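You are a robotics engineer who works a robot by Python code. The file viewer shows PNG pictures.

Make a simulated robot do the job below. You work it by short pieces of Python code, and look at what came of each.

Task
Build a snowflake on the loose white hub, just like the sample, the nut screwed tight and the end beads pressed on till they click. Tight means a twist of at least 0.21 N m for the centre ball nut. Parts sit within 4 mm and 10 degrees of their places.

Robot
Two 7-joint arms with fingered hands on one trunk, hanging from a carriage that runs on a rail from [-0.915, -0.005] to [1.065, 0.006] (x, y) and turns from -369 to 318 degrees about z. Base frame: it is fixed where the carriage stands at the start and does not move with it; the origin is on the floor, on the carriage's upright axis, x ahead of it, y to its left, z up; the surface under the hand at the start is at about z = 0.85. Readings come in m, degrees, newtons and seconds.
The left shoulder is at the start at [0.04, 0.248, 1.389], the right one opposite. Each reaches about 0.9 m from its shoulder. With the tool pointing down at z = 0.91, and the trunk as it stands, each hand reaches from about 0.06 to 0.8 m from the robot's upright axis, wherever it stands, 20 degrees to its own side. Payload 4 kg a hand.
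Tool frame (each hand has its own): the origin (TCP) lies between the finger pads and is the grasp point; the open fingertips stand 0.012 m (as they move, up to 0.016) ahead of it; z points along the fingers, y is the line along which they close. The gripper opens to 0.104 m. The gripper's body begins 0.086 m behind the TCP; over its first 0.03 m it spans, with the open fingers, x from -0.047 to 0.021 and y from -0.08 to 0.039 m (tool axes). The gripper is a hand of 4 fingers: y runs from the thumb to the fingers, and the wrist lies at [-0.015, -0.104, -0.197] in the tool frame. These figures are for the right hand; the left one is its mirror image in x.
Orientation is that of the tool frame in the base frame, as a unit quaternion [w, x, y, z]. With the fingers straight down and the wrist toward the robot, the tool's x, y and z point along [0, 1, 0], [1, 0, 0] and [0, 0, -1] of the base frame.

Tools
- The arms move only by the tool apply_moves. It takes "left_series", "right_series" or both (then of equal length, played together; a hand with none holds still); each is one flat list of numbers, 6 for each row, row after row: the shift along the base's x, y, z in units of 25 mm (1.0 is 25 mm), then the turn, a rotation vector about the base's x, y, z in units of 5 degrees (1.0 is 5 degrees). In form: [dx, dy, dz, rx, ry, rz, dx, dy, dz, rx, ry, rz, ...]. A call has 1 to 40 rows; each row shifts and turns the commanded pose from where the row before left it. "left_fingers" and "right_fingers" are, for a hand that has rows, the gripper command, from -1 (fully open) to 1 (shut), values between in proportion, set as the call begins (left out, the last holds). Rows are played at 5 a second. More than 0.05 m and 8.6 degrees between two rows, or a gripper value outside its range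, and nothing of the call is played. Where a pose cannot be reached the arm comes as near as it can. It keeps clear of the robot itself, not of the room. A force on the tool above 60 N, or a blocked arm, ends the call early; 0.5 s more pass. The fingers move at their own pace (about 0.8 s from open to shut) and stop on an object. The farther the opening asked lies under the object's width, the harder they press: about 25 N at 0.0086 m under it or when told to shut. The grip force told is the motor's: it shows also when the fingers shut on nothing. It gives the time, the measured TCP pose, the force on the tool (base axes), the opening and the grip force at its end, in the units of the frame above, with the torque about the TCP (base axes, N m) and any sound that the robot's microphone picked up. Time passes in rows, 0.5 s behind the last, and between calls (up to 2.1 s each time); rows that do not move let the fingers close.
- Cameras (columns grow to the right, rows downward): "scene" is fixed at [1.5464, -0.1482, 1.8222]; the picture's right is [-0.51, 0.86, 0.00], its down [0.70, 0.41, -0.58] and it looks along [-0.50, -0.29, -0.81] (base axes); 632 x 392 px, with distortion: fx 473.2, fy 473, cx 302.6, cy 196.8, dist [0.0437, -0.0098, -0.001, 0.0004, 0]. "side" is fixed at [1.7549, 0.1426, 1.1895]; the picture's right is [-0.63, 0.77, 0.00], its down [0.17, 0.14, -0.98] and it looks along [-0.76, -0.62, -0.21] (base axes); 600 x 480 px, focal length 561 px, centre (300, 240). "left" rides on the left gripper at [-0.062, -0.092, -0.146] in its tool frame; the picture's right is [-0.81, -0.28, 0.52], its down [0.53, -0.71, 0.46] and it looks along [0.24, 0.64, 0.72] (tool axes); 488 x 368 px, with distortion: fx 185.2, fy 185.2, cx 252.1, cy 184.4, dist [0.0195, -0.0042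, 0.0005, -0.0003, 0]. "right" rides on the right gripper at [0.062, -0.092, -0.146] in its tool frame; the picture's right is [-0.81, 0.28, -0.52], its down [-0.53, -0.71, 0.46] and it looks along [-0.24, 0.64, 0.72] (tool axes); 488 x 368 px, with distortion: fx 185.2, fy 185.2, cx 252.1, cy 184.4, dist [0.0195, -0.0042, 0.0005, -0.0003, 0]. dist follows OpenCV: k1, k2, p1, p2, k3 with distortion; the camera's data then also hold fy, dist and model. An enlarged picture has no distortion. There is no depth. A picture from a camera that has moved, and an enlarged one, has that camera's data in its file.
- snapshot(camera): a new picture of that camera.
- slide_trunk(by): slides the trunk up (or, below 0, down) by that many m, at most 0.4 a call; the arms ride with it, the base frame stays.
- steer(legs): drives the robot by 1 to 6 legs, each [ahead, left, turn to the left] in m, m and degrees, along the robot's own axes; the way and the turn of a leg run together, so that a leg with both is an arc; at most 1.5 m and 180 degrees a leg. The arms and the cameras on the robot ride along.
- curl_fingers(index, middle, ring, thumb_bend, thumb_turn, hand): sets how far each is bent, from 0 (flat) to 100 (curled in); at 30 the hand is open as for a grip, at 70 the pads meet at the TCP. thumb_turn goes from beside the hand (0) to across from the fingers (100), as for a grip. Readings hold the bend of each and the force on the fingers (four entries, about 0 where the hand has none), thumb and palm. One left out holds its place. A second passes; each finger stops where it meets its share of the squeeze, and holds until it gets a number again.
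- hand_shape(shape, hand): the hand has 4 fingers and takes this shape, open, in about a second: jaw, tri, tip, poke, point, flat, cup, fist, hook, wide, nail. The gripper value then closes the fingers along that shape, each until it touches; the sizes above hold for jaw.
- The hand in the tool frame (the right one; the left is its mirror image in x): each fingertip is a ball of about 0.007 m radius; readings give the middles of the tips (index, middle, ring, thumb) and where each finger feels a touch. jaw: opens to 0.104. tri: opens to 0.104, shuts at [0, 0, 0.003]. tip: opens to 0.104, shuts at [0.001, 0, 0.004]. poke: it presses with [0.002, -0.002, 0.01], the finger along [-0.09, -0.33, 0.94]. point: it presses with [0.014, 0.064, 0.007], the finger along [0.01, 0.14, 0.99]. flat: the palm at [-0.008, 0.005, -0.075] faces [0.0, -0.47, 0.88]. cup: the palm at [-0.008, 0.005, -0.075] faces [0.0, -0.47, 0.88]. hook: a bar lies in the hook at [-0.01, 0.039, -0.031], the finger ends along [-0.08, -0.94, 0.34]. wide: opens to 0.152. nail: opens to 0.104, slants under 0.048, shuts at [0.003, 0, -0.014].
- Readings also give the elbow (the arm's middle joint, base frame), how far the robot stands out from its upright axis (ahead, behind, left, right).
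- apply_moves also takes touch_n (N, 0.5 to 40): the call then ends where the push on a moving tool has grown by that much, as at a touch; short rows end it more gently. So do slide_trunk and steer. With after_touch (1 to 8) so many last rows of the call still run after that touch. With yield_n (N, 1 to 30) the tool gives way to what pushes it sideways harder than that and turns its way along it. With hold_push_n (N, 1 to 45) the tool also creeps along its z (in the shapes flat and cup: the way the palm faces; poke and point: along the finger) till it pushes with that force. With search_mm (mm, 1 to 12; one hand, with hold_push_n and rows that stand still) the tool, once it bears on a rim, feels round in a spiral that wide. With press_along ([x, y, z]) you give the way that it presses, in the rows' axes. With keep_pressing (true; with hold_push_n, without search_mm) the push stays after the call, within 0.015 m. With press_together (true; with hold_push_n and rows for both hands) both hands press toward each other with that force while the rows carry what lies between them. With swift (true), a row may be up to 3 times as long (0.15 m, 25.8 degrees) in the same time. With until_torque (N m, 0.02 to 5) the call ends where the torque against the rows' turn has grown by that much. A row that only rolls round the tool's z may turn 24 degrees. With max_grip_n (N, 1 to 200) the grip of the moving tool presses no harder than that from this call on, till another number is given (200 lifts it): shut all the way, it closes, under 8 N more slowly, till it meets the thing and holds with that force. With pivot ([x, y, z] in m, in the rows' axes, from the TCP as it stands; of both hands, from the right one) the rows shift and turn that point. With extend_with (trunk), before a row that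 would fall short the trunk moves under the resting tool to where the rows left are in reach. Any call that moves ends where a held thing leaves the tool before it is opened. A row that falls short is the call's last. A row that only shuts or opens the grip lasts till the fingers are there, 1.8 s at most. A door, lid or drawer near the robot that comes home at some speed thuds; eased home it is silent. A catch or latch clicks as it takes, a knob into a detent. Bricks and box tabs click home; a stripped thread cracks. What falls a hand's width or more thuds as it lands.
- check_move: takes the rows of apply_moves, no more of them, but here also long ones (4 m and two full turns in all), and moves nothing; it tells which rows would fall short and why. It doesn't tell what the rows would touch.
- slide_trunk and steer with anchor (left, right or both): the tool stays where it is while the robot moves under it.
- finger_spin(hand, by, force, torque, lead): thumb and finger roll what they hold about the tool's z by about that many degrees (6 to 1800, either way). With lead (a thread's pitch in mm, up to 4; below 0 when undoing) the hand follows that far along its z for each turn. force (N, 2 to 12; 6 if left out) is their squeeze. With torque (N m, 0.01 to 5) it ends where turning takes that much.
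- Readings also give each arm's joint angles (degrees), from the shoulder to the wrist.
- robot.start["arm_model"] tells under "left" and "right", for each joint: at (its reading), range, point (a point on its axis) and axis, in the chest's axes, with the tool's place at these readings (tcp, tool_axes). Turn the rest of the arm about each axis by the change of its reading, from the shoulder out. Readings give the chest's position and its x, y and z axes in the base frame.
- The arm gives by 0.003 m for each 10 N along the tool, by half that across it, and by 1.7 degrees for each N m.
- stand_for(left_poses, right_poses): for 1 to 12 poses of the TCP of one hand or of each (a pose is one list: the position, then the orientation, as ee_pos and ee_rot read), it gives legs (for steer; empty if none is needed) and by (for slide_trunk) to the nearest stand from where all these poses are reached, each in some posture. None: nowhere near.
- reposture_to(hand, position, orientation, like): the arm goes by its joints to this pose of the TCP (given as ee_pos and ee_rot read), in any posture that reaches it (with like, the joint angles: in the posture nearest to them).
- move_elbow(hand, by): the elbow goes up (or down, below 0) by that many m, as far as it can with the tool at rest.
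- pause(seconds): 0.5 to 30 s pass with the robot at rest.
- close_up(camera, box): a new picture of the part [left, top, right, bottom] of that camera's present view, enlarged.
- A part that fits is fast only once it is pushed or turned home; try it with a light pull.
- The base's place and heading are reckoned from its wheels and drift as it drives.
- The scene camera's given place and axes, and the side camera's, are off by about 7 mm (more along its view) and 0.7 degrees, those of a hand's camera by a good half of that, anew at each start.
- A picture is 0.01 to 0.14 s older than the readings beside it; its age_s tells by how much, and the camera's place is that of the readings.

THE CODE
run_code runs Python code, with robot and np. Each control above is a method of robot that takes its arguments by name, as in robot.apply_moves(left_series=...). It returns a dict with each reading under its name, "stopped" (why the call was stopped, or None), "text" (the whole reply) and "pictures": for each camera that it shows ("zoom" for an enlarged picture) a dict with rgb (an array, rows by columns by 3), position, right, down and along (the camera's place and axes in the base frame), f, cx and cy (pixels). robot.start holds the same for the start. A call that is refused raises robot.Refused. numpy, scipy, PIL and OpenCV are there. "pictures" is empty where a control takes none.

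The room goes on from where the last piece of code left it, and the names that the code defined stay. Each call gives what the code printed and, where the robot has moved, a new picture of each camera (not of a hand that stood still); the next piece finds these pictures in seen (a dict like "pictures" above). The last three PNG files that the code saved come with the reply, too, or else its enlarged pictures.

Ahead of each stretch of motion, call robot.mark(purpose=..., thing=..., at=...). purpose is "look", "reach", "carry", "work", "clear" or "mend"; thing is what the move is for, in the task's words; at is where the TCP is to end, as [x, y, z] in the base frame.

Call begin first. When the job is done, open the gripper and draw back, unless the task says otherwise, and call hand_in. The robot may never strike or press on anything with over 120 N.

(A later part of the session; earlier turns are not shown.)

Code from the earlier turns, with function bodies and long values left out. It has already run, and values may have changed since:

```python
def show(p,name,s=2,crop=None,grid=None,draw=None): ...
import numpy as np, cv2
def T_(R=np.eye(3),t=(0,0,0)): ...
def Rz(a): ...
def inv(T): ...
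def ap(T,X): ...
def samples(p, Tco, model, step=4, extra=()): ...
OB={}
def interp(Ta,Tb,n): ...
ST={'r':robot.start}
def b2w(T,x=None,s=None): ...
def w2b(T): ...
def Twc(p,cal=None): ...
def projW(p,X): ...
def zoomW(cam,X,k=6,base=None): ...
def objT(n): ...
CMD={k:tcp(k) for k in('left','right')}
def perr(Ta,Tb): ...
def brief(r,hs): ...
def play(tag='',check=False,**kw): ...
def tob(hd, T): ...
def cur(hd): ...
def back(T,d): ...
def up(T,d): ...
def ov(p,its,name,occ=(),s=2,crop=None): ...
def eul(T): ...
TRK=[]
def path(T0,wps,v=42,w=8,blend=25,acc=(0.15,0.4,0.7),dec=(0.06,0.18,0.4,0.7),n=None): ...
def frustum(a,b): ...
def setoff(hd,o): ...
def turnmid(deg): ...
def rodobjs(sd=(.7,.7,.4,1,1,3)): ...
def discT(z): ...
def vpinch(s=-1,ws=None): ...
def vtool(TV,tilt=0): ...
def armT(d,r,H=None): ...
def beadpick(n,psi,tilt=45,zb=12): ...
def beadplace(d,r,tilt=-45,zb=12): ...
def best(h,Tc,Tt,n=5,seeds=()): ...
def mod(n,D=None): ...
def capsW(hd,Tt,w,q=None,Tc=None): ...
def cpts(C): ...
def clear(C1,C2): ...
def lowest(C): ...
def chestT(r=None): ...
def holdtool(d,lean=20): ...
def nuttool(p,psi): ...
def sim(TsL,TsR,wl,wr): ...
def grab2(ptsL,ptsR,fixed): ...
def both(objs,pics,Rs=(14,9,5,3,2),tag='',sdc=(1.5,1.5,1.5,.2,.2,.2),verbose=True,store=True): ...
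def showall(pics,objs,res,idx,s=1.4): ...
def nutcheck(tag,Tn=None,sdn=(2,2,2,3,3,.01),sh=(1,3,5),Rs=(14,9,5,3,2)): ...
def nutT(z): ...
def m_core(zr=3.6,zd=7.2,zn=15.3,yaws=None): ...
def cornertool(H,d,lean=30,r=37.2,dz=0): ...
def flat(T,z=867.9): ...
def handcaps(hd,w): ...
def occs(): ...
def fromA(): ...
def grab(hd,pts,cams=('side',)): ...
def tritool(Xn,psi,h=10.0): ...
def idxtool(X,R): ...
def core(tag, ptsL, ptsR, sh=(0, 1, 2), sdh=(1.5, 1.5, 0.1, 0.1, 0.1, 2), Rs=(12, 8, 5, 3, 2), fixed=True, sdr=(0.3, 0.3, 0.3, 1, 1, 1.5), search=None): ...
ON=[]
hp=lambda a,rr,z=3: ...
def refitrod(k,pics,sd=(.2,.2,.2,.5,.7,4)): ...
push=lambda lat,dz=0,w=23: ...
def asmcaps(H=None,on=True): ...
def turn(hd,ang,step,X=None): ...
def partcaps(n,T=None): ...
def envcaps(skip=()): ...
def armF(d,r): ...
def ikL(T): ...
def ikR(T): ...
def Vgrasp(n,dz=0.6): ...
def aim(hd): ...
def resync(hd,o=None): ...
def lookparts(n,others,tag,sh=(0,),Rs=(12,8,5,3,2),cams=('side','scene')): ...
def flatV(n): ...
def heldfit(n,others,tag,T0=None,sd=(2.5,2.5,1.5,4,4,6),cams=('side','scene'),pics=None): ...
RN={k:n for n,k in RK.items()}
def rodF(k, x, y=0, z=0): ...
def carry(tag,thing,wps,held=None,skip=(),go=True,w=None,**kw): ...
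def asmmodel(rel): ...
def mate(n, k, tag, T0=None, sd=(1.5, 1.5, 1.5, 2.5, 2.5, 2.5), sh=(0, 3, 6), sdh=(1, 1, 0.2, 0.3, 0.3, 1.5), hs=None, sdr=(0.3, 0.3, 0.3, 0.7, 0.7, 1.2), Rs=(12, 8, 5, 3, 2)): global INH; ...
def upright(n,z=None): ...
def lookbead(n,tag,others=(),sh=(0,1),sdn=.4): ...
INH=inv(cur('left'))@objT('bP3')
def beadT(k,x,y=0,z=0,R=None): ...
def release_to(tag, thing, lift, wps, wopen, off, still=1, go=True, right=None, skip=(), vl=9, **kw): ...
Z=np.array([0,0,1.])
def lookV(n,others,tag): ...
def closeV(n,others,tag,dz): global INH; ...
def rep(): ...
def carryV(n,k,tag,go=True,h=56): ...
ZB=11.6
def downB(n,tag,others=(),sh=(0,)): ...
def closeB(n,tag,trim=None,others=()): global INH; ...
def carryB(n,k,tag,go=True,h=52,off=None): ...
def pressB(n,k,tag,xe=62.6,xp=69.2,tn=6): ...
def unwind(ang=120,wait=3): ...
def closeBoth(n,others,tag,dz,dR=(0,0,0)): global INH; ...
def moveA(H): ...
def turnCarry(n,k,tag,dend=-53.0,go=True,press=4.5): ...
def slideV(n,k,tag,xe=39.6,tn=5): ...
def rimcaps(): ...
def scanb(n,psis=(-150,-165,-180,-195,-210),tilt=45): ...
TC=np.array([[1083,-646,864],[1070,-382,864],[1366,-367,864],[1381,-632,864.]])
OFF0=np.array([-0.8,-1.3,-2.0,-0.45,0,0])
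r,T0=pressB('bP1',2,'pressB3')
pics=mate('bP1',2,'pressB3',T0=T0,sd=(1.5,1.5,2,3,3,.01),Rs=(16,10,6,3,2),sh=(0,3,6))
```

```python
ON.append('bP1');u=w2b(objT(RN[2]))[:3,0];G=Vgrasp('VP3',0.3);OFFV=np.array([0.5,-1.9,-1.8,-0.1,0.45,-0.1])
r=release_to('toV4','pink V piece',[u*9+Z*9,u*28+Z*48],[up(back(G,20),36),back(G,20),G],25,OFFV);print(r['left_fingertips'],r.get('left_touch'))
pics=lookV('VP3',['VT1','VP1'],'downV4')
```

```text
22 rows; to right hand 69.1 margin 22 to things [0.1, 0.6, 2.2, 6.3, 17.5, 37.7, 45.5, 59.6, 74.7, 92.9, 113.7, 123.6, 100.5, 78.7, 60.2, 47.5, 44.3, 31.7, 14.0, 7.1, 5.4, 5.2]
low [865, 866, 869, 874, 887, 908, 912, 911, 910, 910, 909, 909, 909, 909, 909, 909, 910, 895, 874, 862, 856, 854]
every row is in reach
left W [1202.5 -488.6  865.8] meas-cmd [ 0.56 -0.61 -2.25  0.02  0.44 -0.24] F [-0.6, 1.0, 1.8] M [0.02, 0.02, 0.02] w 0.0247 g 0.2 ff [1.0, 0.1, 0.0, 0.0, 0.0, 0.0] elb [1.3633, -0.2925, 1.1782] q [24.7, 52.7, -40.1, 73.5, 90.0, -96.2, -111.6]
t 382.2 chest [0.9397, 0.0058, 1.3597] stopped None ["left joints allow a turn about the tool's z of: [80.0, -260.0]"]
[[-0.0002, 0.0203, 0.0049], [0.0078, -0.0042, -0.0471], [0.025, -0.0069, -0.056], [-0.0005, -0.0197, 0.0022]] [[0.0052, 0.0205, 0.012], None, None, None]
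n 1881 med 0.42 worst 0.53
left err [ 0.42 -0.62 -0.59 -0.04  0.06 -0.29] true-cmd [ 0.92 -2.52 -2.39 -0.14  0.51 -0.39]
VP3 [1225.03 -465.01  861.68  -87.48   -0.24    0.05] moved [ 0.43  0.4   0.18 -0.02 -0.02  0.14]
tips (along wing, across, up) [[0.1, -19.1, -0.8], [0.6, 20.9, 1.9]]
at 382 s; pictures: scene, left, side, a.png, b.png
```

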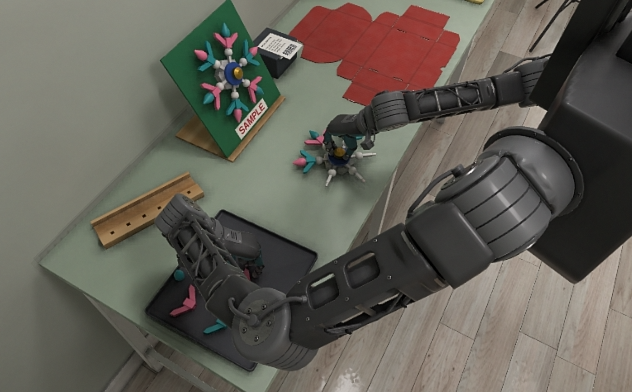

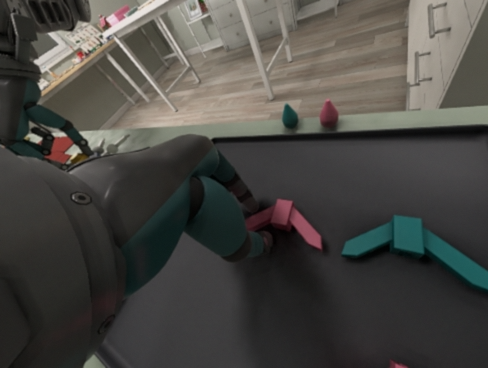

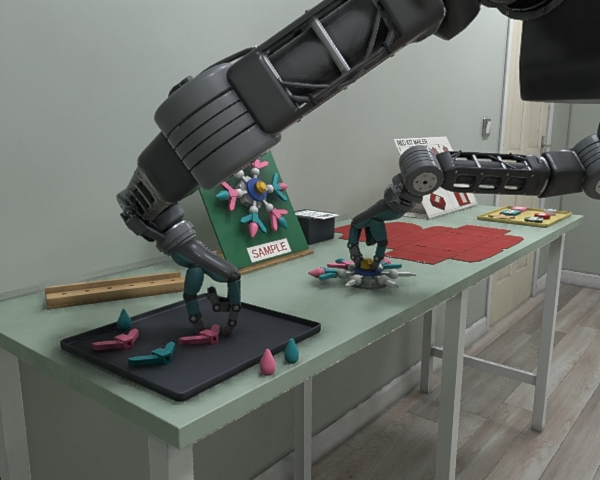

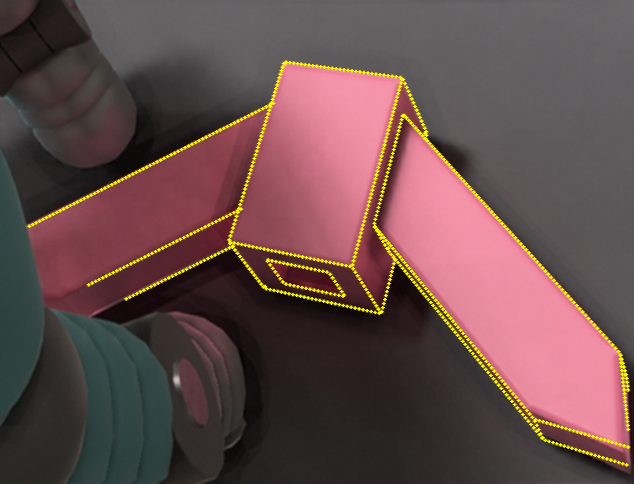

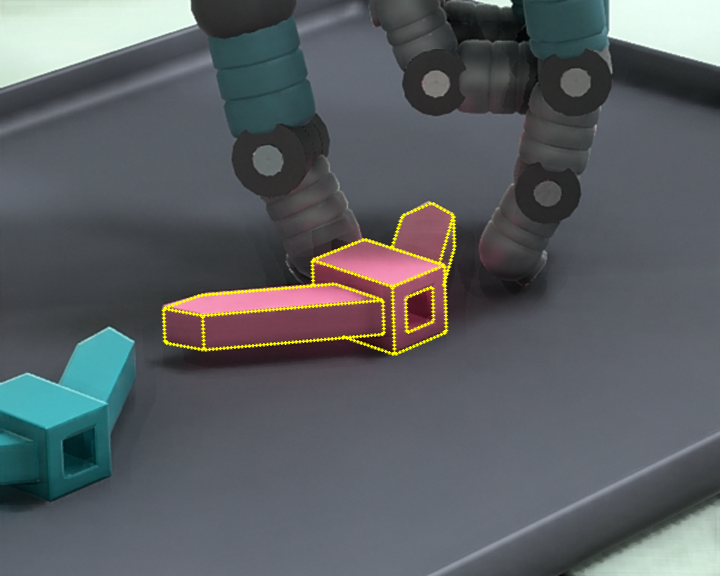

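```python
pics=closeV('VP3',['VT1','VP1'],'closeV4',0.9)
pics=core('c6',[],[hp(120,85),hp(180,70),hp(240,70),hp(0,0,15)],sh=None,search=(1,1,.1,.1,.1,2),Rs=(14,9,5,3,2));rep()
OFFH=np.array([-0.6,-0.9,-2.3,-0.35,0.1,-0.1])
ok=ST['r']['left_finger forces'][0]>5 and np.abs(ap(INH,vpinch())-[0,0,3.6]).max()<3.5
if ok:
    r=carryV('VP3',3,'carryV4')
    pics=mate('VP3',3,'preV4',sh=(0,3,7))
```

```text
left W [1202.  -488.4  866.1] meas-cmd [ 0.06 -0.41 -2.85 -0.04  0.3  -0.25] F [0.1, 0.3, -0.4] M [0.0, 0.02, 0.01] w 0.0056 g 16.0 ff [14.8, 0.0, 0.1, 0.0, 14.8, 0.0] elb [1.3633, -0.2925, 1.1782] q [24.7, 52.8, -40.0, 73.7, 90.0, -96.1, -111.4]
t 384.1 chest [0.9397, 0.0058, 1.3597] stopped None ["left joints allow a turn about the tool's z of: [80.0, -260.0]"]
[[-0.0022, 0.0074, 0.0041], [0.0072, -0.0032, -0.0548], [0.0241, -0.0059, -0.0628], [-0.0002, -0.0131, 0.0025]] [[-0.002, 0.0032, 0.0043], None, None, [-0.0014, -0.0073, 0.003]]
search [ 1.93  1.91  0.42  1.91 -0.58 -6.19] score 1.97
n 1797 med 0.39 worst 0.58
left err [-0.52 -0.19 -0.57 -0.17 -0.16  0.07] true-cmd [ 0.4  -2.71 -2.96 -0.31  0.36 -0.31]
VP3 [1229.05 -469.73  862.43  -93.33   -0.73    1.99] moved [ 4.03 -4.72  0.83 -0.74 -1.99 -5.84]
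pinch point in tool [-0.98 -1.9   3.37]
search [ 0.17 -0.48 -0.02  0.11  0.04 -0.03] score 2.16
n 3322 med 0.28 worst 0.33
right err [ 0.23  0.18 -0.12  0.05 -0.01 -0.05] true-cmd [ 1.2  -2.94  3.5  -0.63  0.46 -0.25]
hub [ 800.88 -469.49  867.83 -171.45    0.15    0.05] nut [-0.24 -0.12 15.08] tips {0: [0.8, 0.6], 1: [0.2, 0.7], 2: [-0.6, -0.1], 3: [0.3, -0.2], 4: [0.1, 0.3], 5: [-1.1, 0.6]}
  VT3 arm 0 r,side,up [62.7  0.2  0. ] yaw,up [2.8 0.4] roll 0.0
  bP3 arm 0 r,side,up [88.9  1.   0.7] yaw,up [0.2 0.3] tip [122.9   1.2   0.8]
  VP2 arm 1 r,side,up [63.4  0.2 -0.2] yaw,up [-1.3  0.6] roll -0.4
  bT2 arm 1 r,side,up [89.  -0.1  0.2] yaw,up [0.1 0.2] tip [123.   -0.1   0.3]
  VT2 arm 2 r,side,up [63.2  0.1 -0.5] yaw,up [-2.   0.2] roll -0.2
  bP1 arm 2 r,side,up [89.3 -0.5 -0.1] yaw,up [-0.1  0.2] tip [123.3  -0.5   0. ]
20 rows; to right hand 50.5 margin 21 to things [12.0, 22.8, 48.0, 60.7, 72.1, 87.2, 105.0, 110.0, 109.1, 113.6, 122.9, 125.1, 110.3, 90.1, 70.8, 50.8, 24.8, 12.1, 5.0, 2.7]
z [874, 890, 918, 924, 923, 922, 922, 921, 920, 920, 919, 918, 918, 917, 916, 913, 892, 879, 878, 877]
every row is in reach
left W [ 931.3 -474.7  874.4] meas-cmd [-1.42 -0.78 -3.56 -0.49 -0.31 -0.16] F [-0.5, -0.2, -1.1] M [-0.01, -0.01, 0.01] w 0.0055 g 15.7 ff [14.9, 0.0, 0.1, 0.0, 14.9, 0.0] elb [1.3217, -0.2048, 1.0884] q [3.1, 36.8, -34.3, 110.2, 23.5, -51.1, 25.9]
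t 388.6 chest [0.939, 0.0062, 1.3571] stopped None ["left joints allow a turn about the tool's z of: [200.0, -60.0]"]
search [-1.78  0.8  -0.62  1.56 -0.4   7.54] score 2.16
n 5634 med 0.33 worst 0.93
left err [-0.28 -0.18 -0.15 -0.02 -0.1   0.01] true-cmd [-1.06 -1.29 -4.29 -0.5  -0.25 -0.25]
right err [ 0.04 -0.06 -0.05  0.02  0.12 -0.05] true-cmd [ 1.07 -2.68  3.11 -0.52  0.51 -0.31]
VP3 on rod 3 xyz, yaw pitch roll [78.74 -4.04 -1.85  7.68 -0.87  0.76]
hub [ 800.74 -469.2   867.83 -170.97    0.14   -0.08] rod in hub [-0.09 -0.12  0.37  0.42  0.52 -0.53] pinch in tool [-2.48 -1.74  3.67]
at 389 s; pictures: scene, left, side, a.png, b.png, c.png
```

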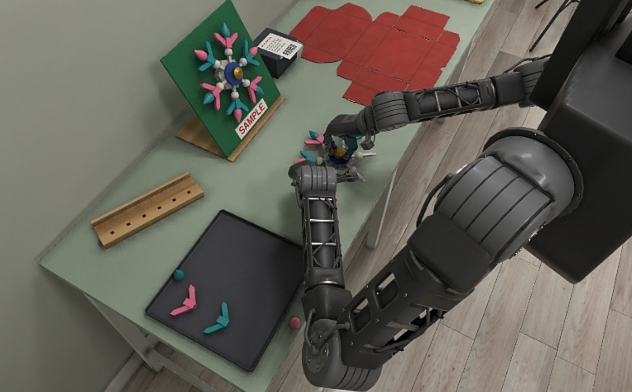

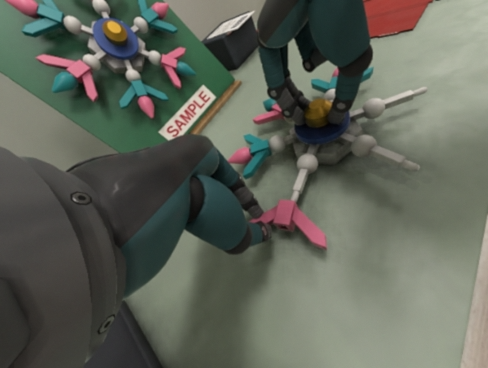

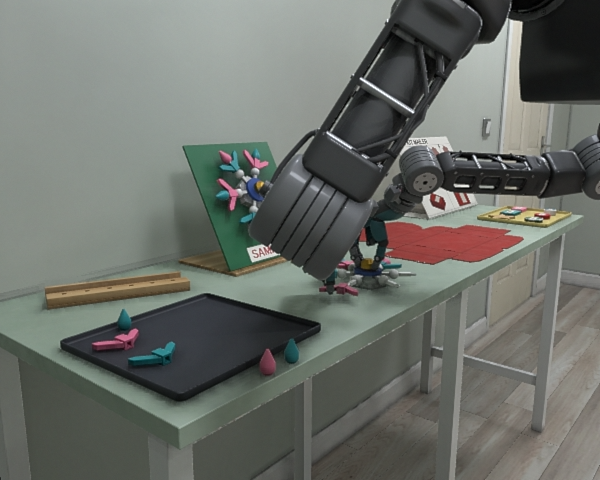

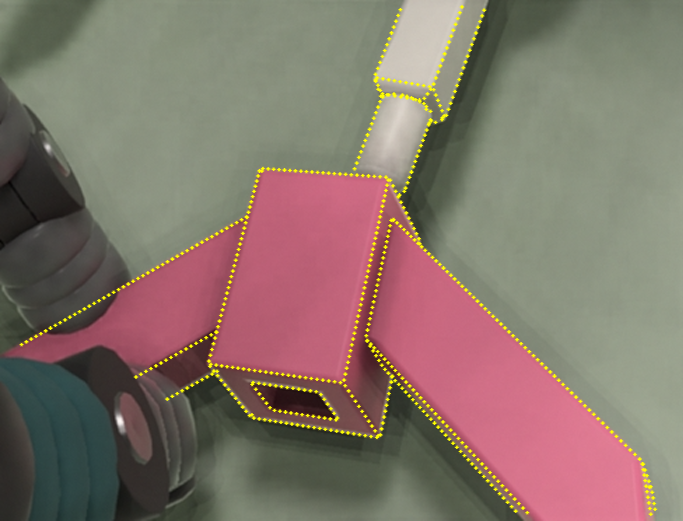

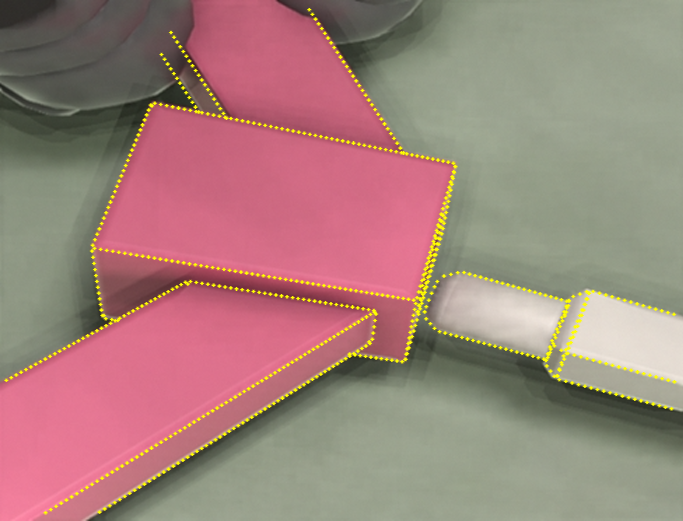

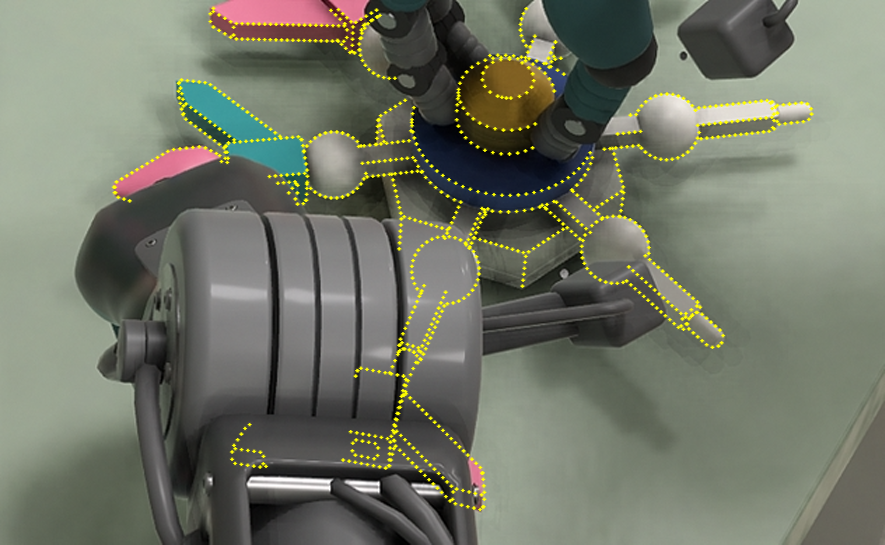

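```python
def slideV(n,k,tag,xe=39.6,tn=5):
    P=lambda x:tob('left',rodF(k,x)@inv(INH));xs=[79.0,77.5,75.8,73.2];x=xs[-1]
    m=int(np.ceil((x-(xe+2))/4.8));xs+=list(np.linspace(x,xe+2,m+1)[1:])+[xe]
    TsL=interp(CMD['left'],P(80.3),3 if np.abs(perr(P(80.3),CMD['left'])[3:]).max()>4 else 2)+[P(x) for x in xs];o=perr(cur('left'),b2w(CMD['left']))
    robot.mark(purpose='carry',thing=('teal' if n[1]=='T' else 'pink')+' V piece',at=(TsL[-1][:3,3]/1000).round(4).tolist())
    r=play(tag,left=TsL,touch_n=tn);brief(r,('right',))
    if r['stopped']: resync('left',o)
    return r
r=slideV('VP3',3,'slideV4')
pics=mate('VP3',3,'onV4',sh=(0,3,7),sd=(1.5,1.5,1.5,2.5,2.5,4))
```

```text
left W [ 907.3 -478.7  877.3] meas-cmd [16.51  1.28 -2.77 -0.63 -0.35  0.16] F [3.3, -0.2, -0.1] M [-0.04, -0.01, 0.0] w 0.0059 g 16.0 ff [13.9, 0.1, 0.0, 0.0, 16.1, 0.0] elb [1.3135, -0.2242, 1.0912] q [7.9, 36.2, -37.8, 107.3, 29.3, -49.0, 18.3]
t 391.7 chest [0.939, 0.0062, 1.3571] stopped stopped in row 13 (left hand): the force on the tool changed by as much as was asked; the commanded pose now lies on the row's line, as far along as the tool got ["left joints allow a turn about the tool's z of: [200.0, -50.0]", "stopped in row 13 (left hand): the force on the tool changed by as much as was asked; the commanded pose now lies on the row's line, as far along as the tool got"]
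right W [ 800.2 -468.9  895.6] meas-cmd [-1.05 -1.57  3.63 -0.13  0.47 -0.33] F [-2.6, 0.6, 1.4] M [0.01, 0.01, -0.01] w 0.023 g 16.1 ff [6.3, 9.8, 0.1, 0.0, 13.9, 0.0] elb [0.5573, -0.0966, 1.0981] q [32.4, 19.5, -66.9, 97.2, 6.3, -70.8, 56.9]
t 391.7 chest [0.939, 0.0062, 1.3571] stopped stopped in row 13 (left hand): the force on the tool changed by as much as was asked; the commanded pose now lies on the row's line, as far along as the tool got ["left joints allow a turn about the tool's z of: [200.0, -50.0]", "stopped in row 13 (left hand): the force on the tool changed by as much as was asked; the commanded pose now lies on the row's line, as far along as the tool got"]
search [  1.02  -0.48  -0.16  -1.46   0.16 -12.72] score 1.93
n 5334 med 0.32 worst 0.89
left err [ 0.07 -0.19  0.19  0.21 -0.08 -0.14] true-cmd [ 0.74 -0.47  0.1  -0.13  0.16  0.17]
right err [ 0.01 -0.16 -0.24  0.02 -0.   -0.04] true-cmd [-0.78 -2.64  3.16 -0.51  0.56 -0.18]
VP3 on rod 3 xyz, yaw pitch roll [ 66.32   0.9    0.39 -13.23   1.39  -1.74]
hub [ 798.31 -468.93  867.83 -169.27    0.17   -0.09] rod in hub [-0.19 -0.08  0.29  0.03  0.14 -0.77] pinch in tool [-1.49 -2.31  3.83]
at 392 s; pictures: scene, left, side, a.png, b.png, c.png
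```

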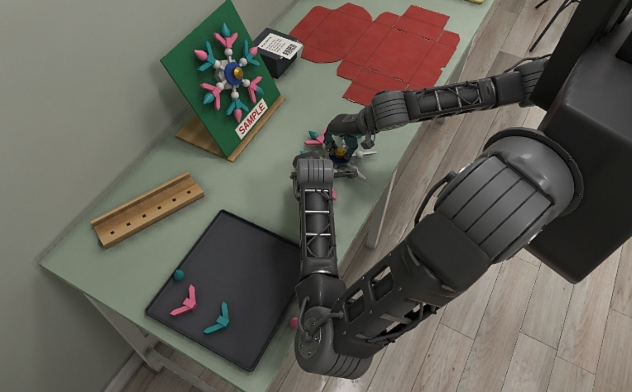

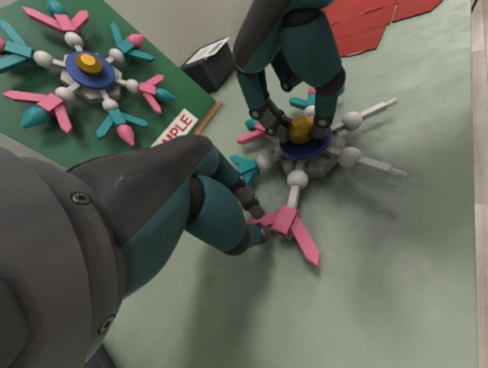

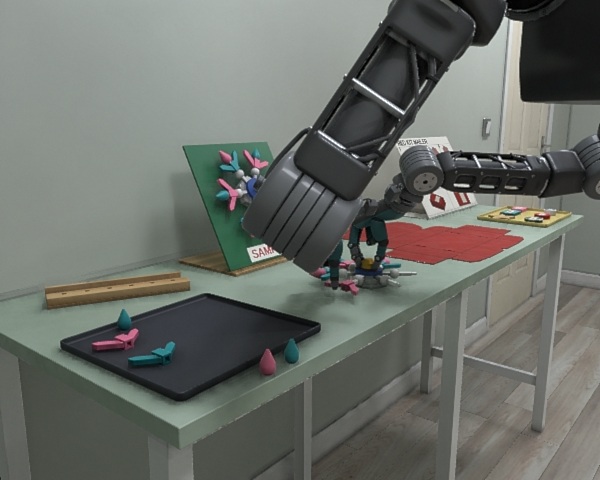

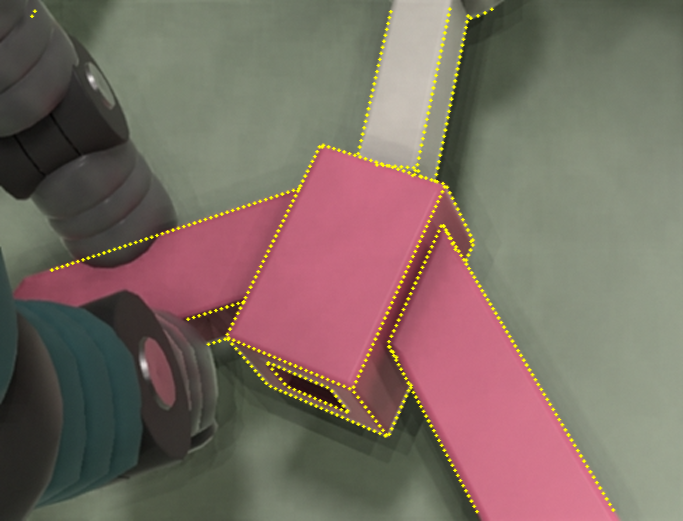

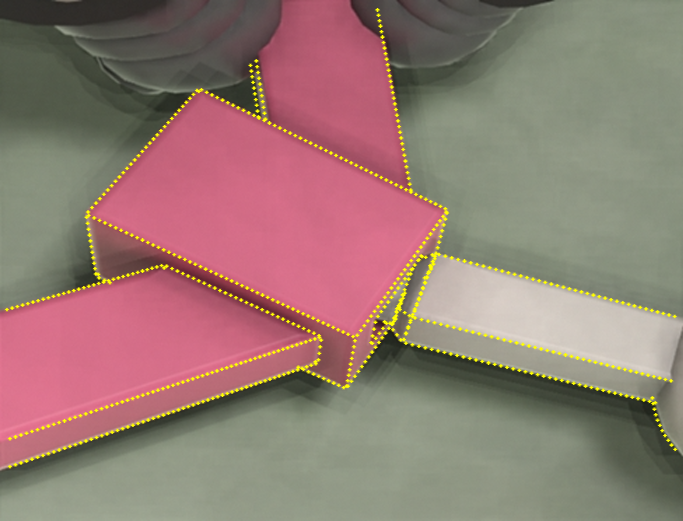

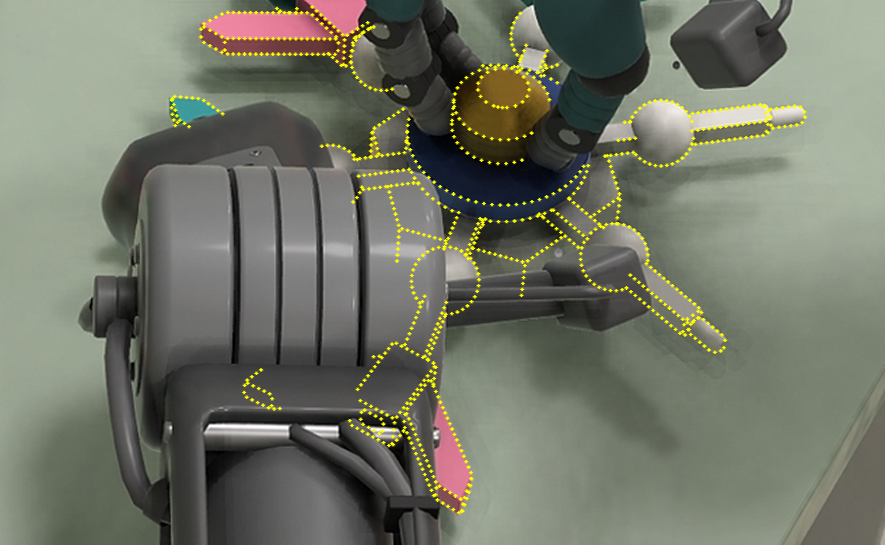

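```python
inh=lambda I=None:eul(vtool(np.eye(4),-10)@(INH if I is None else I))
print('in hand now',inh(),'nut in right',ap(inv(cur('right'))@OB['nut'],(0,0,10)).round(2),'aim',aim('left').mean(0).round(2),aim('right').mean(0).round(2))
N=vtool(np.eye(4),-10);pv=vpinch();e=inh()
INH2=inv(N)@T_(t=pv)@T_(Rz(-6.0-e[3]))@T_(t=-pv)@N@INH;INH2=T_(t=np.array([-1.2,-2.0,3.6])-ap(INH2,pv))@INH2;print(inh(INH2))
F=T_(t=[1.6,-0.8,0])@rodF(3,70.0)@T_(Rz(-0.7));setoff('left',np.array([-0.5,-0.5,0,-0.2,0.1,0.1]));T1=tob('left',F@inv(INH2));print(perr(T1,CMD['left']).round(1))
robot.mark(purpose='mend',thing='pink V piece',at=(T1[:3,3]/1000).round(4).tolist())
TsL=path(CMD['left'],[T1],n=4);r=play('easeV4',left=TsL,right=path(CMD['right'],[up(CMD['right'],-3)],n=4));INH=INH2
setoff('right',TRK[-1][2]+[1,0,2.2,0,0,0])
pics=mate('VP3',3,'easeV4',sh=(0,3,7),sd=(1.5,1.5,1.5,2.5,2.5,4),hs=(1.5,1.5,.1,.2,.2,1.5),Rs=(16,10,6,3,2));print(inh())
```

```text
in hand now [ 5.4   6.46  0.68 -9.65  0.47  1.37] nut in right [-2.16 -0.95  2.29] aim [-0.  0.  0.] [-0.04 -1.2   3.09]
[ 3.71  4.78  0.85 -6.    0.47  1.37]
[11.6  4.5 -0.8  1.8 -1.3  9. ]
left W [ 917.6 -473.2  877.4] meas-cmd [-0.7   0.06  1.08  0.01  0.19 -0.31] F [0.4, 0.0, -0.5] M [0.03, 0.01, 0.03] w 0.006 g 15.7 ff [15.1, 0.1, 0.0, 0.1, 15.0, 0.0] elb [1.3075, -0.2063, 1.0827] q [4.1, 34.2, -34.9, 110.0, 21.3, -54.1, 27.7]
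right W [ 802.2 -468.9  894.3] meas-cmd [ 0.95 -1.67  5.33 -0.14  0.24 -0.1 ] F [-0.8, 0.1, 5.8] M [0.04, 0.01, 0.02] w 0.0223 g 15.8 ff [7.6, 9.5, 0.1, 0.1, 15.8, 0.0] elb [0.5585, -0.0997, 1.0979] q [32.3, 19.4, -66.9, 97.0, 6.3, -70.5, 56.8]
t 393.0 chest [0.9389, 0.0061, 1.3571] stopped None ["left joints allow a turn about the tool's z of: [200.0, -50.0]", "right joints allow a turn about the tool's z of: [80.0, -200.0]"]
search [-1.02  0.81 -0.03  0.01 -0.03  0.07] score 1.67
search [-1.27  0.95 -0.08  0.84 -0.68  1.06] score 2.4
n 5287 med 0.33 worst 0.8
left err [-0.21 -0.23 -0.37  0.02  0.06 -0.05] true-cmd [-0.63  0.18  0.48 -0.05  0.17 -0.2 ]
right err [-0.06 -0.09 -0.14 -0.04  0.01  0.04] true-cmd [ 0.25 -3.19  6.05 -0.48  0.5  -0.01]
VP3 on rod 3 xyz, yaw pitch roll [68.92  0.94  1.16  0.15 -0.81  0.74]
hub [ 799.46 -469.6   867.78 -169.25    0.12   -0.05] rod in hub [-0.1   0.04  0.55  0.13  0.42 -0.65] pinch in tool [-2.74 -2.03  3.51]
[ 2.24  5.52  1.25 -4.76 -0.08  2.03]
at 393 s; pictures: scene, left, side, a.png, b.png, c.png
```

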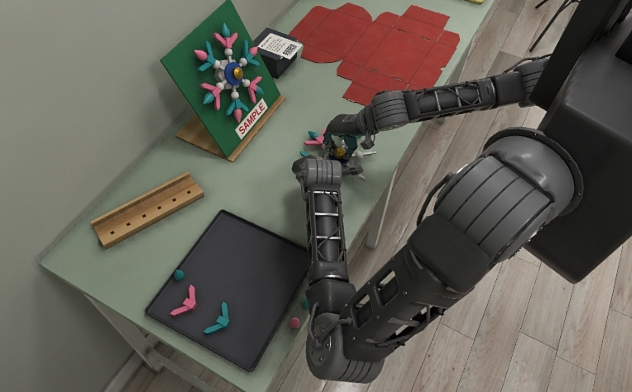

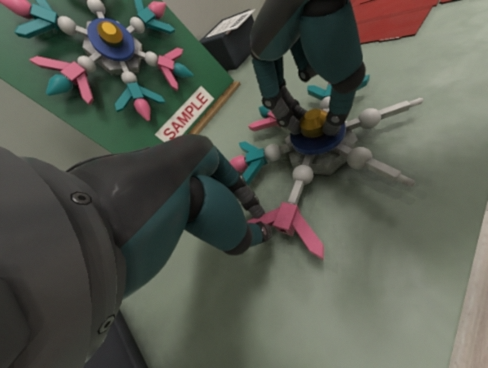

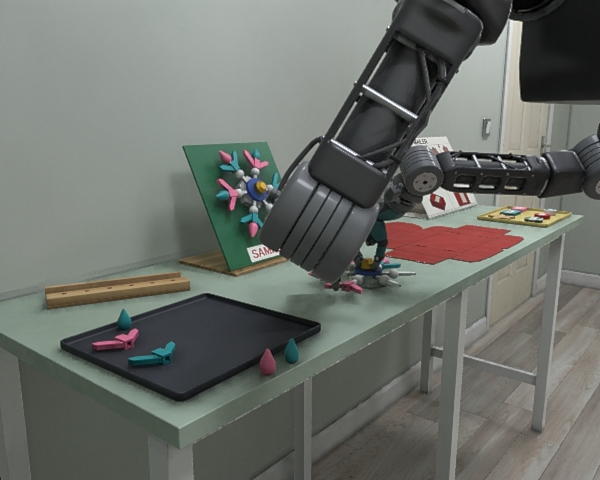

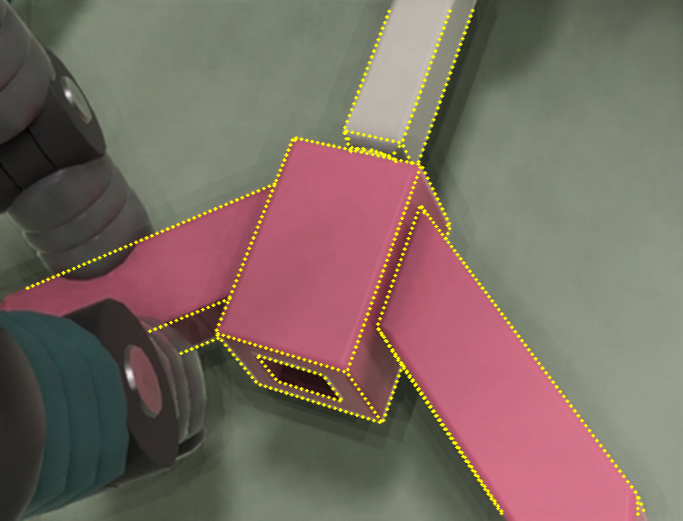

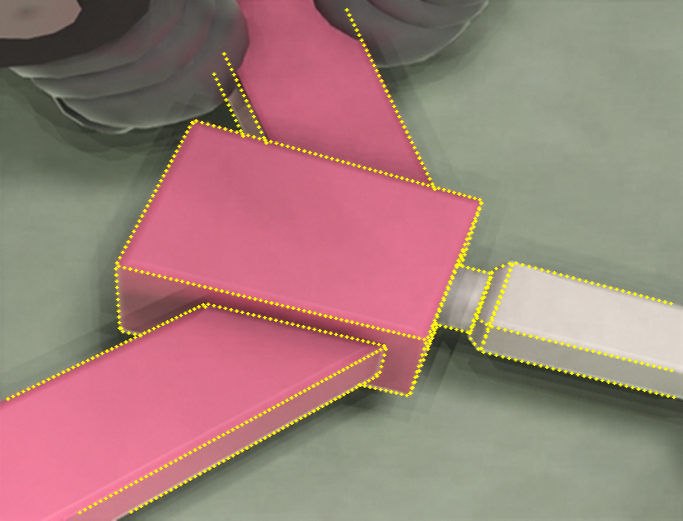

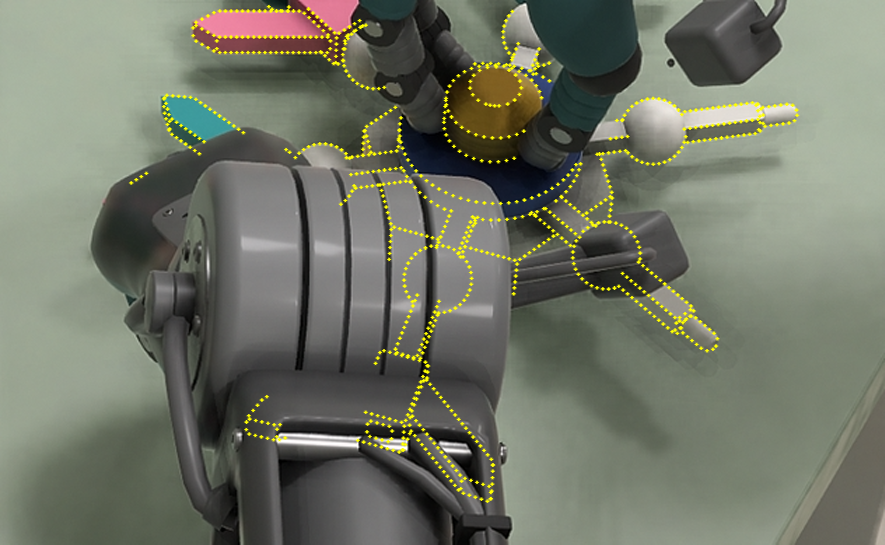

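```python
resync('right')
P=lambda x:tob('left',rodF(3,x,-0.1,-0.3)@inv(INH))
TsL=[P(x) for x in(68.5,67.5,66.2,64.8,63,60.5,57,52.5,48,44,41.3,39.5)];o=perr(cur('left'),b2w(CMD['left']))
robot.mark(purpose='carry',thing='pink V piece',at=(TsL[-1][:3,3]/1000).round(4).tolist())
r=play('slideV4b',left=TsL,touch_n=3.5);brief(r,('right',))
if r['stopped']: resync('left',o);resync('right')
pics=mate('VP3',3,'onV4b',sh=(0,3,7),sd=(1.5,1.5,1.5,2.5,2.5,4));print(inh())
```

```text
left W [ 890.6 -480.1  875. ] meas-cmd [ 0.99 -0.26 -0.03 -0.01  0.16 -0.29] F [1.7, 0.1, -0.4] M [0.03, -0.01, -0.06] w 0.006 g 16.2 ff [14.9, 0.0, 0.1, 0.0, 15.8, 0.1] elb [1.2852, -0.2095, 1.0737] q [6.6, 29.9, -36.6, 106.8, 18.4, -54.3, 27.7]
t 395.8 chest [0.939, 0.0061, 1.3571] stopped None ["left joints allow a turn about the tool's z of: [200.0, -30.0]"]
right W [ 802.  -469.3  894.1] meas-cmd [ 0.79 -0.87  2.04 -0.14  0.36 -0.1 ] F [-2.0, 1.1, 5.1] M [0.04, 0.02, 0.06] w 0.0227 g 16.0 ff [7.8, 9.8, 0.1, 0.0, 16.0, 0.0] elb [0.5585, -0.0997, 1.0979] q [32.3, 19.4, -66.9, 97.0, 6.3, -70.5, 56.8]
t 395.8 chest [0.939, 0.0061, 1.3571] stopped None ["left joints allow a turn about the tool's z of: [200.0, -30.0]"]
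search [-0.4   0.07 -0.74  2.41 -0.14  0.67] score 2.24
n 5116 med 0.35 worst 1.18
left err [-0.02 -0.   -0.08 -0.06  0.04  0.02] true-cmd [ 0.64 -0.05  0.08 -0.15  0.08 -0.24]
right err [ 0.03  0.    0.04 -0.02 -0.02 -0.01] true-cmd [ 0.46 -2.26  3.14 -0.45  0.57 -0.13]
VP3 on rod 3 xyz, yaw pitch roll [40.33  0.12  0.27  1.06  0.06  1.38]
hub [ 799.62 -470.08  867.81 -169.58    0.09   -0.08] rod in hub [-0.26 -0.01  0.46  0.24  0.51 -0.39] pinch in tool [-2.96 -2.05  3.48]
[ 1.74  5.36  2.12 -3.86  0.12  3.83]
at 396 s; pictures: scene, left, side, a.png, b.png, c.png
```

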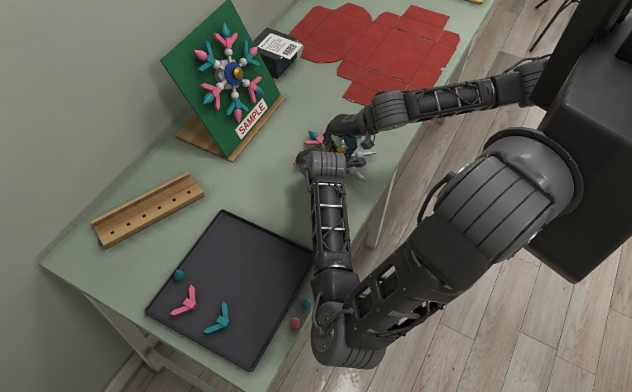

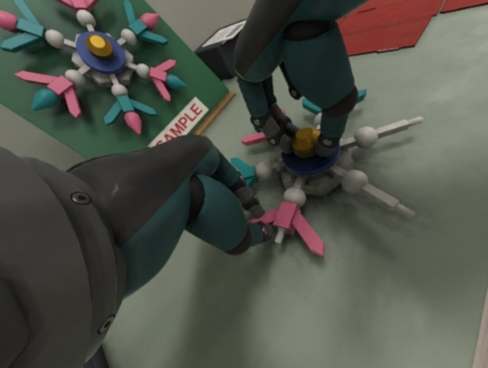

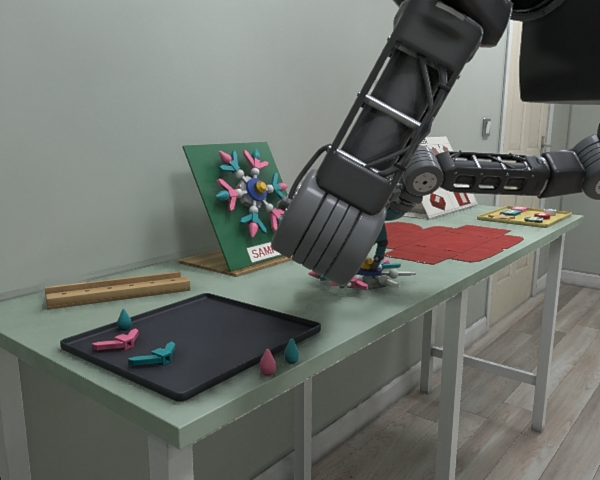

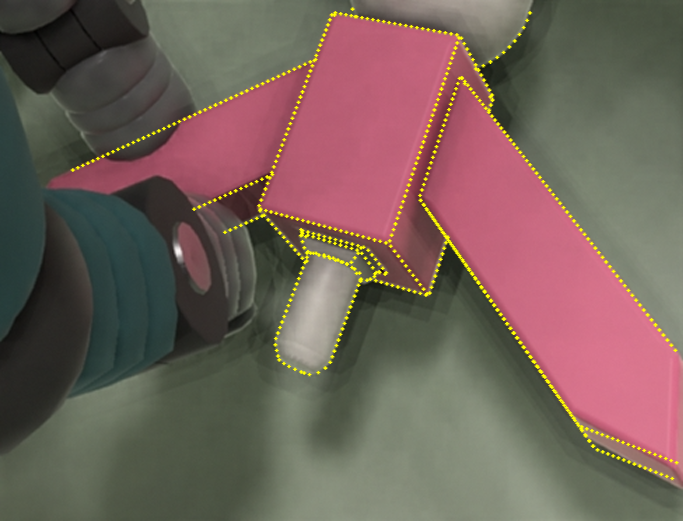

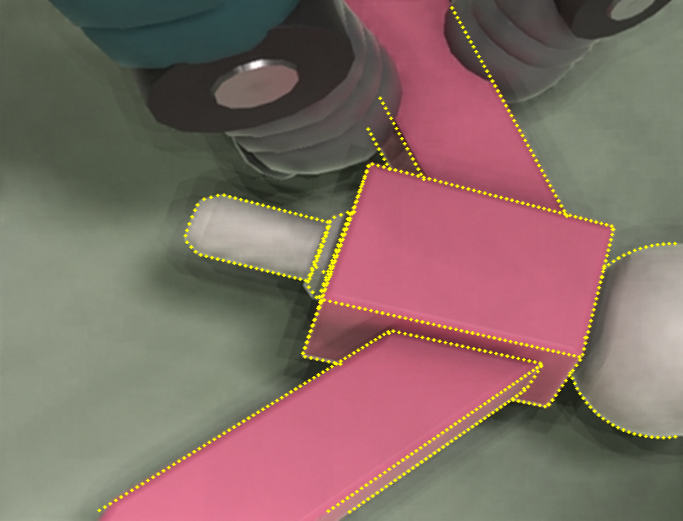

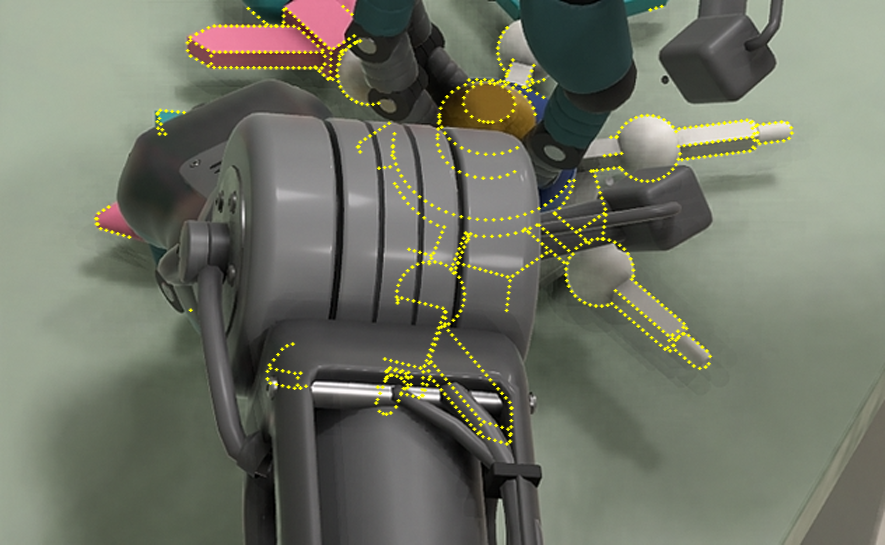

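```python
ON.append('VP3');print(eul(objT('bT3')),eul(objT('bP2')))
scanb('bT3',(-140,-150,-160,-170))
X=np.array([1210,-350,862.]);ps=[zoomW('scene',X,6),zoomW('side',X,6)]
for p,nm in zip(ps,('a.png','b.png')):
    dr=[('l',projW(p,np.linspace(TC[1],TC[2],40)[10:28]-[0,0,2.5]),(255,255,0))]
    for n in('bT3','bP2'): dr.append(('p',samples(p,inv(Twc(p))@objT(n),mod(n),4,[])[1],(255,255,0)))
    show(p,nm,1.3,draw=dr)
```

```text
[1190.99 -342.17  850.03    0.      0.      0.  ] [1239.87 -342.65  850.01    0.      0.      0.  ]
bT3 -140 15 3 [-14.  75. -66. 129. -51. -69.  61.] (np.float64(16.8), 3, 8) (np.float64(10.3), 0, 8) every row is in reach
bT3 -150 15 4 [-13.  79. -68. 128. -57. -61.  64.] (np.float64(13.4), 3, 8) (np.float64(13.5), 0, 8) every row is in reach
bT3 -160 15 5 [-13.  83. -70. 126. -65. -53.  67.] (np.float64(10.5), 3, 8) (np.float64(17.1), 0, 8) every row is in reach
bT3 -170 15 6 [-13.  87. -70. 124. -76. -46.  73.] (np.float64(8.3), 3, 8) (np.float64(20.9), 0, 7) every row is in reach
at 396 s; pictures: scene, side, a.png, b.png
```

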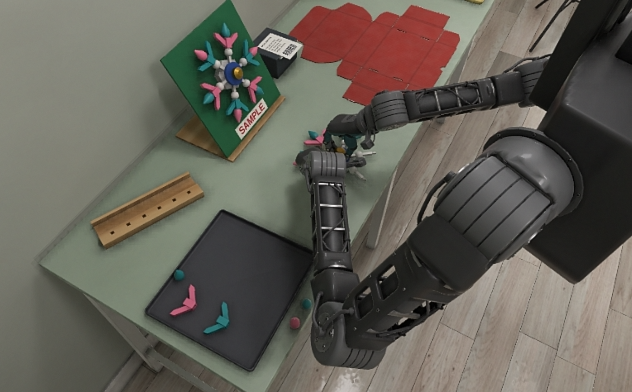

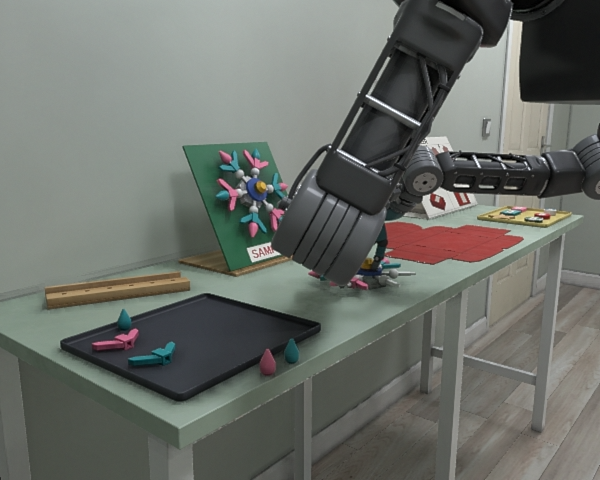

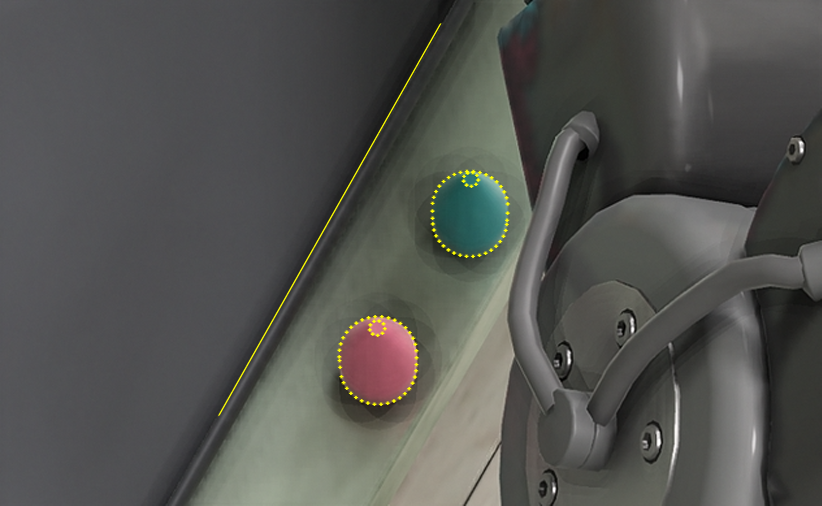

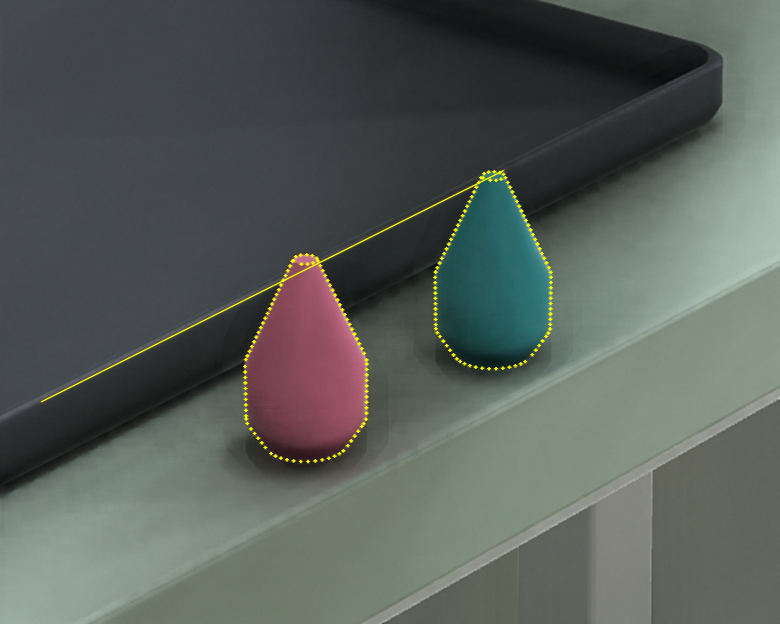

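```python
PSI=-158;G=beadpick('bT3',PSI,45,ZB);u=w2b(objT(RN[3]))[:3,0];OFFB=np.array([0.6,-1.6,0.0,-0.35,0,-0.2])
r=release_to('toB4','teal bead',[Z*14,u*14+Z*46],[up(G,64),up(G,34)],16,OFFB)
pics=lookbead('bT3','hovB4',others=['bP2','VT1'],sh=(0,1,3),sdn=.5);print('aim',aim('left').mean(0).round(2))
```

```text
18 rows; to right hand 3.3 margin 3 to things [-2.0, -1.8, -0.2, 4.7, 16.8, 30.5, 47.7, 76.1, 105.2, 132.4, 98.1, 67.0, 40.4, 32.4, 24.2, 15.2, 10.7, 9.3]
low [863, 865, 869, 877, 889, 906, 909, 910, 911, 912, 913, 914, 915, 916, 905, 895, 889, 887]
every row is in reach
left W [1188.8 -339.3  897.3] meas-cmd [-0.33 -1.09 -0.77  0.29 -0.02 -0.14] F [0.7, 0.1, -0.2] M [-0.03, -0.01, -0.01] w 0.0164 g 0.1 ff [0.0, 0.1, 0.0, 0.0, 0.1, 0.1] elb [1.4737, -0.2021, 1.3163] q [-50.3, 86.8, -31.1, 133.2, -61.5, -54.5, 64.3]
t 400.3 chest [0.939, 0.0061, 1.3569] stopped None ["left joints allow a turn about the tool's z of: [70.0, -210.0]"]
n 855 med 0.27 worst 0.36
left err [ 1.27 -0.71 -0.43  0.41  0.04  0.13] true-cmd [ 1.87 -2.31 -0.43  0.06  0.04 -0.07]
bT3 moved [0.02 0.04 0.  ]
tips from the bead base (lean way, pinch way, up) [[0.5, -14.8, 43.4], [0.5, 16.7, 45.7]]
aim [ 0.29 -0.49  0.01]
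at 400 s; pictures: scene, left, side, a.png, b.png, c.png
```

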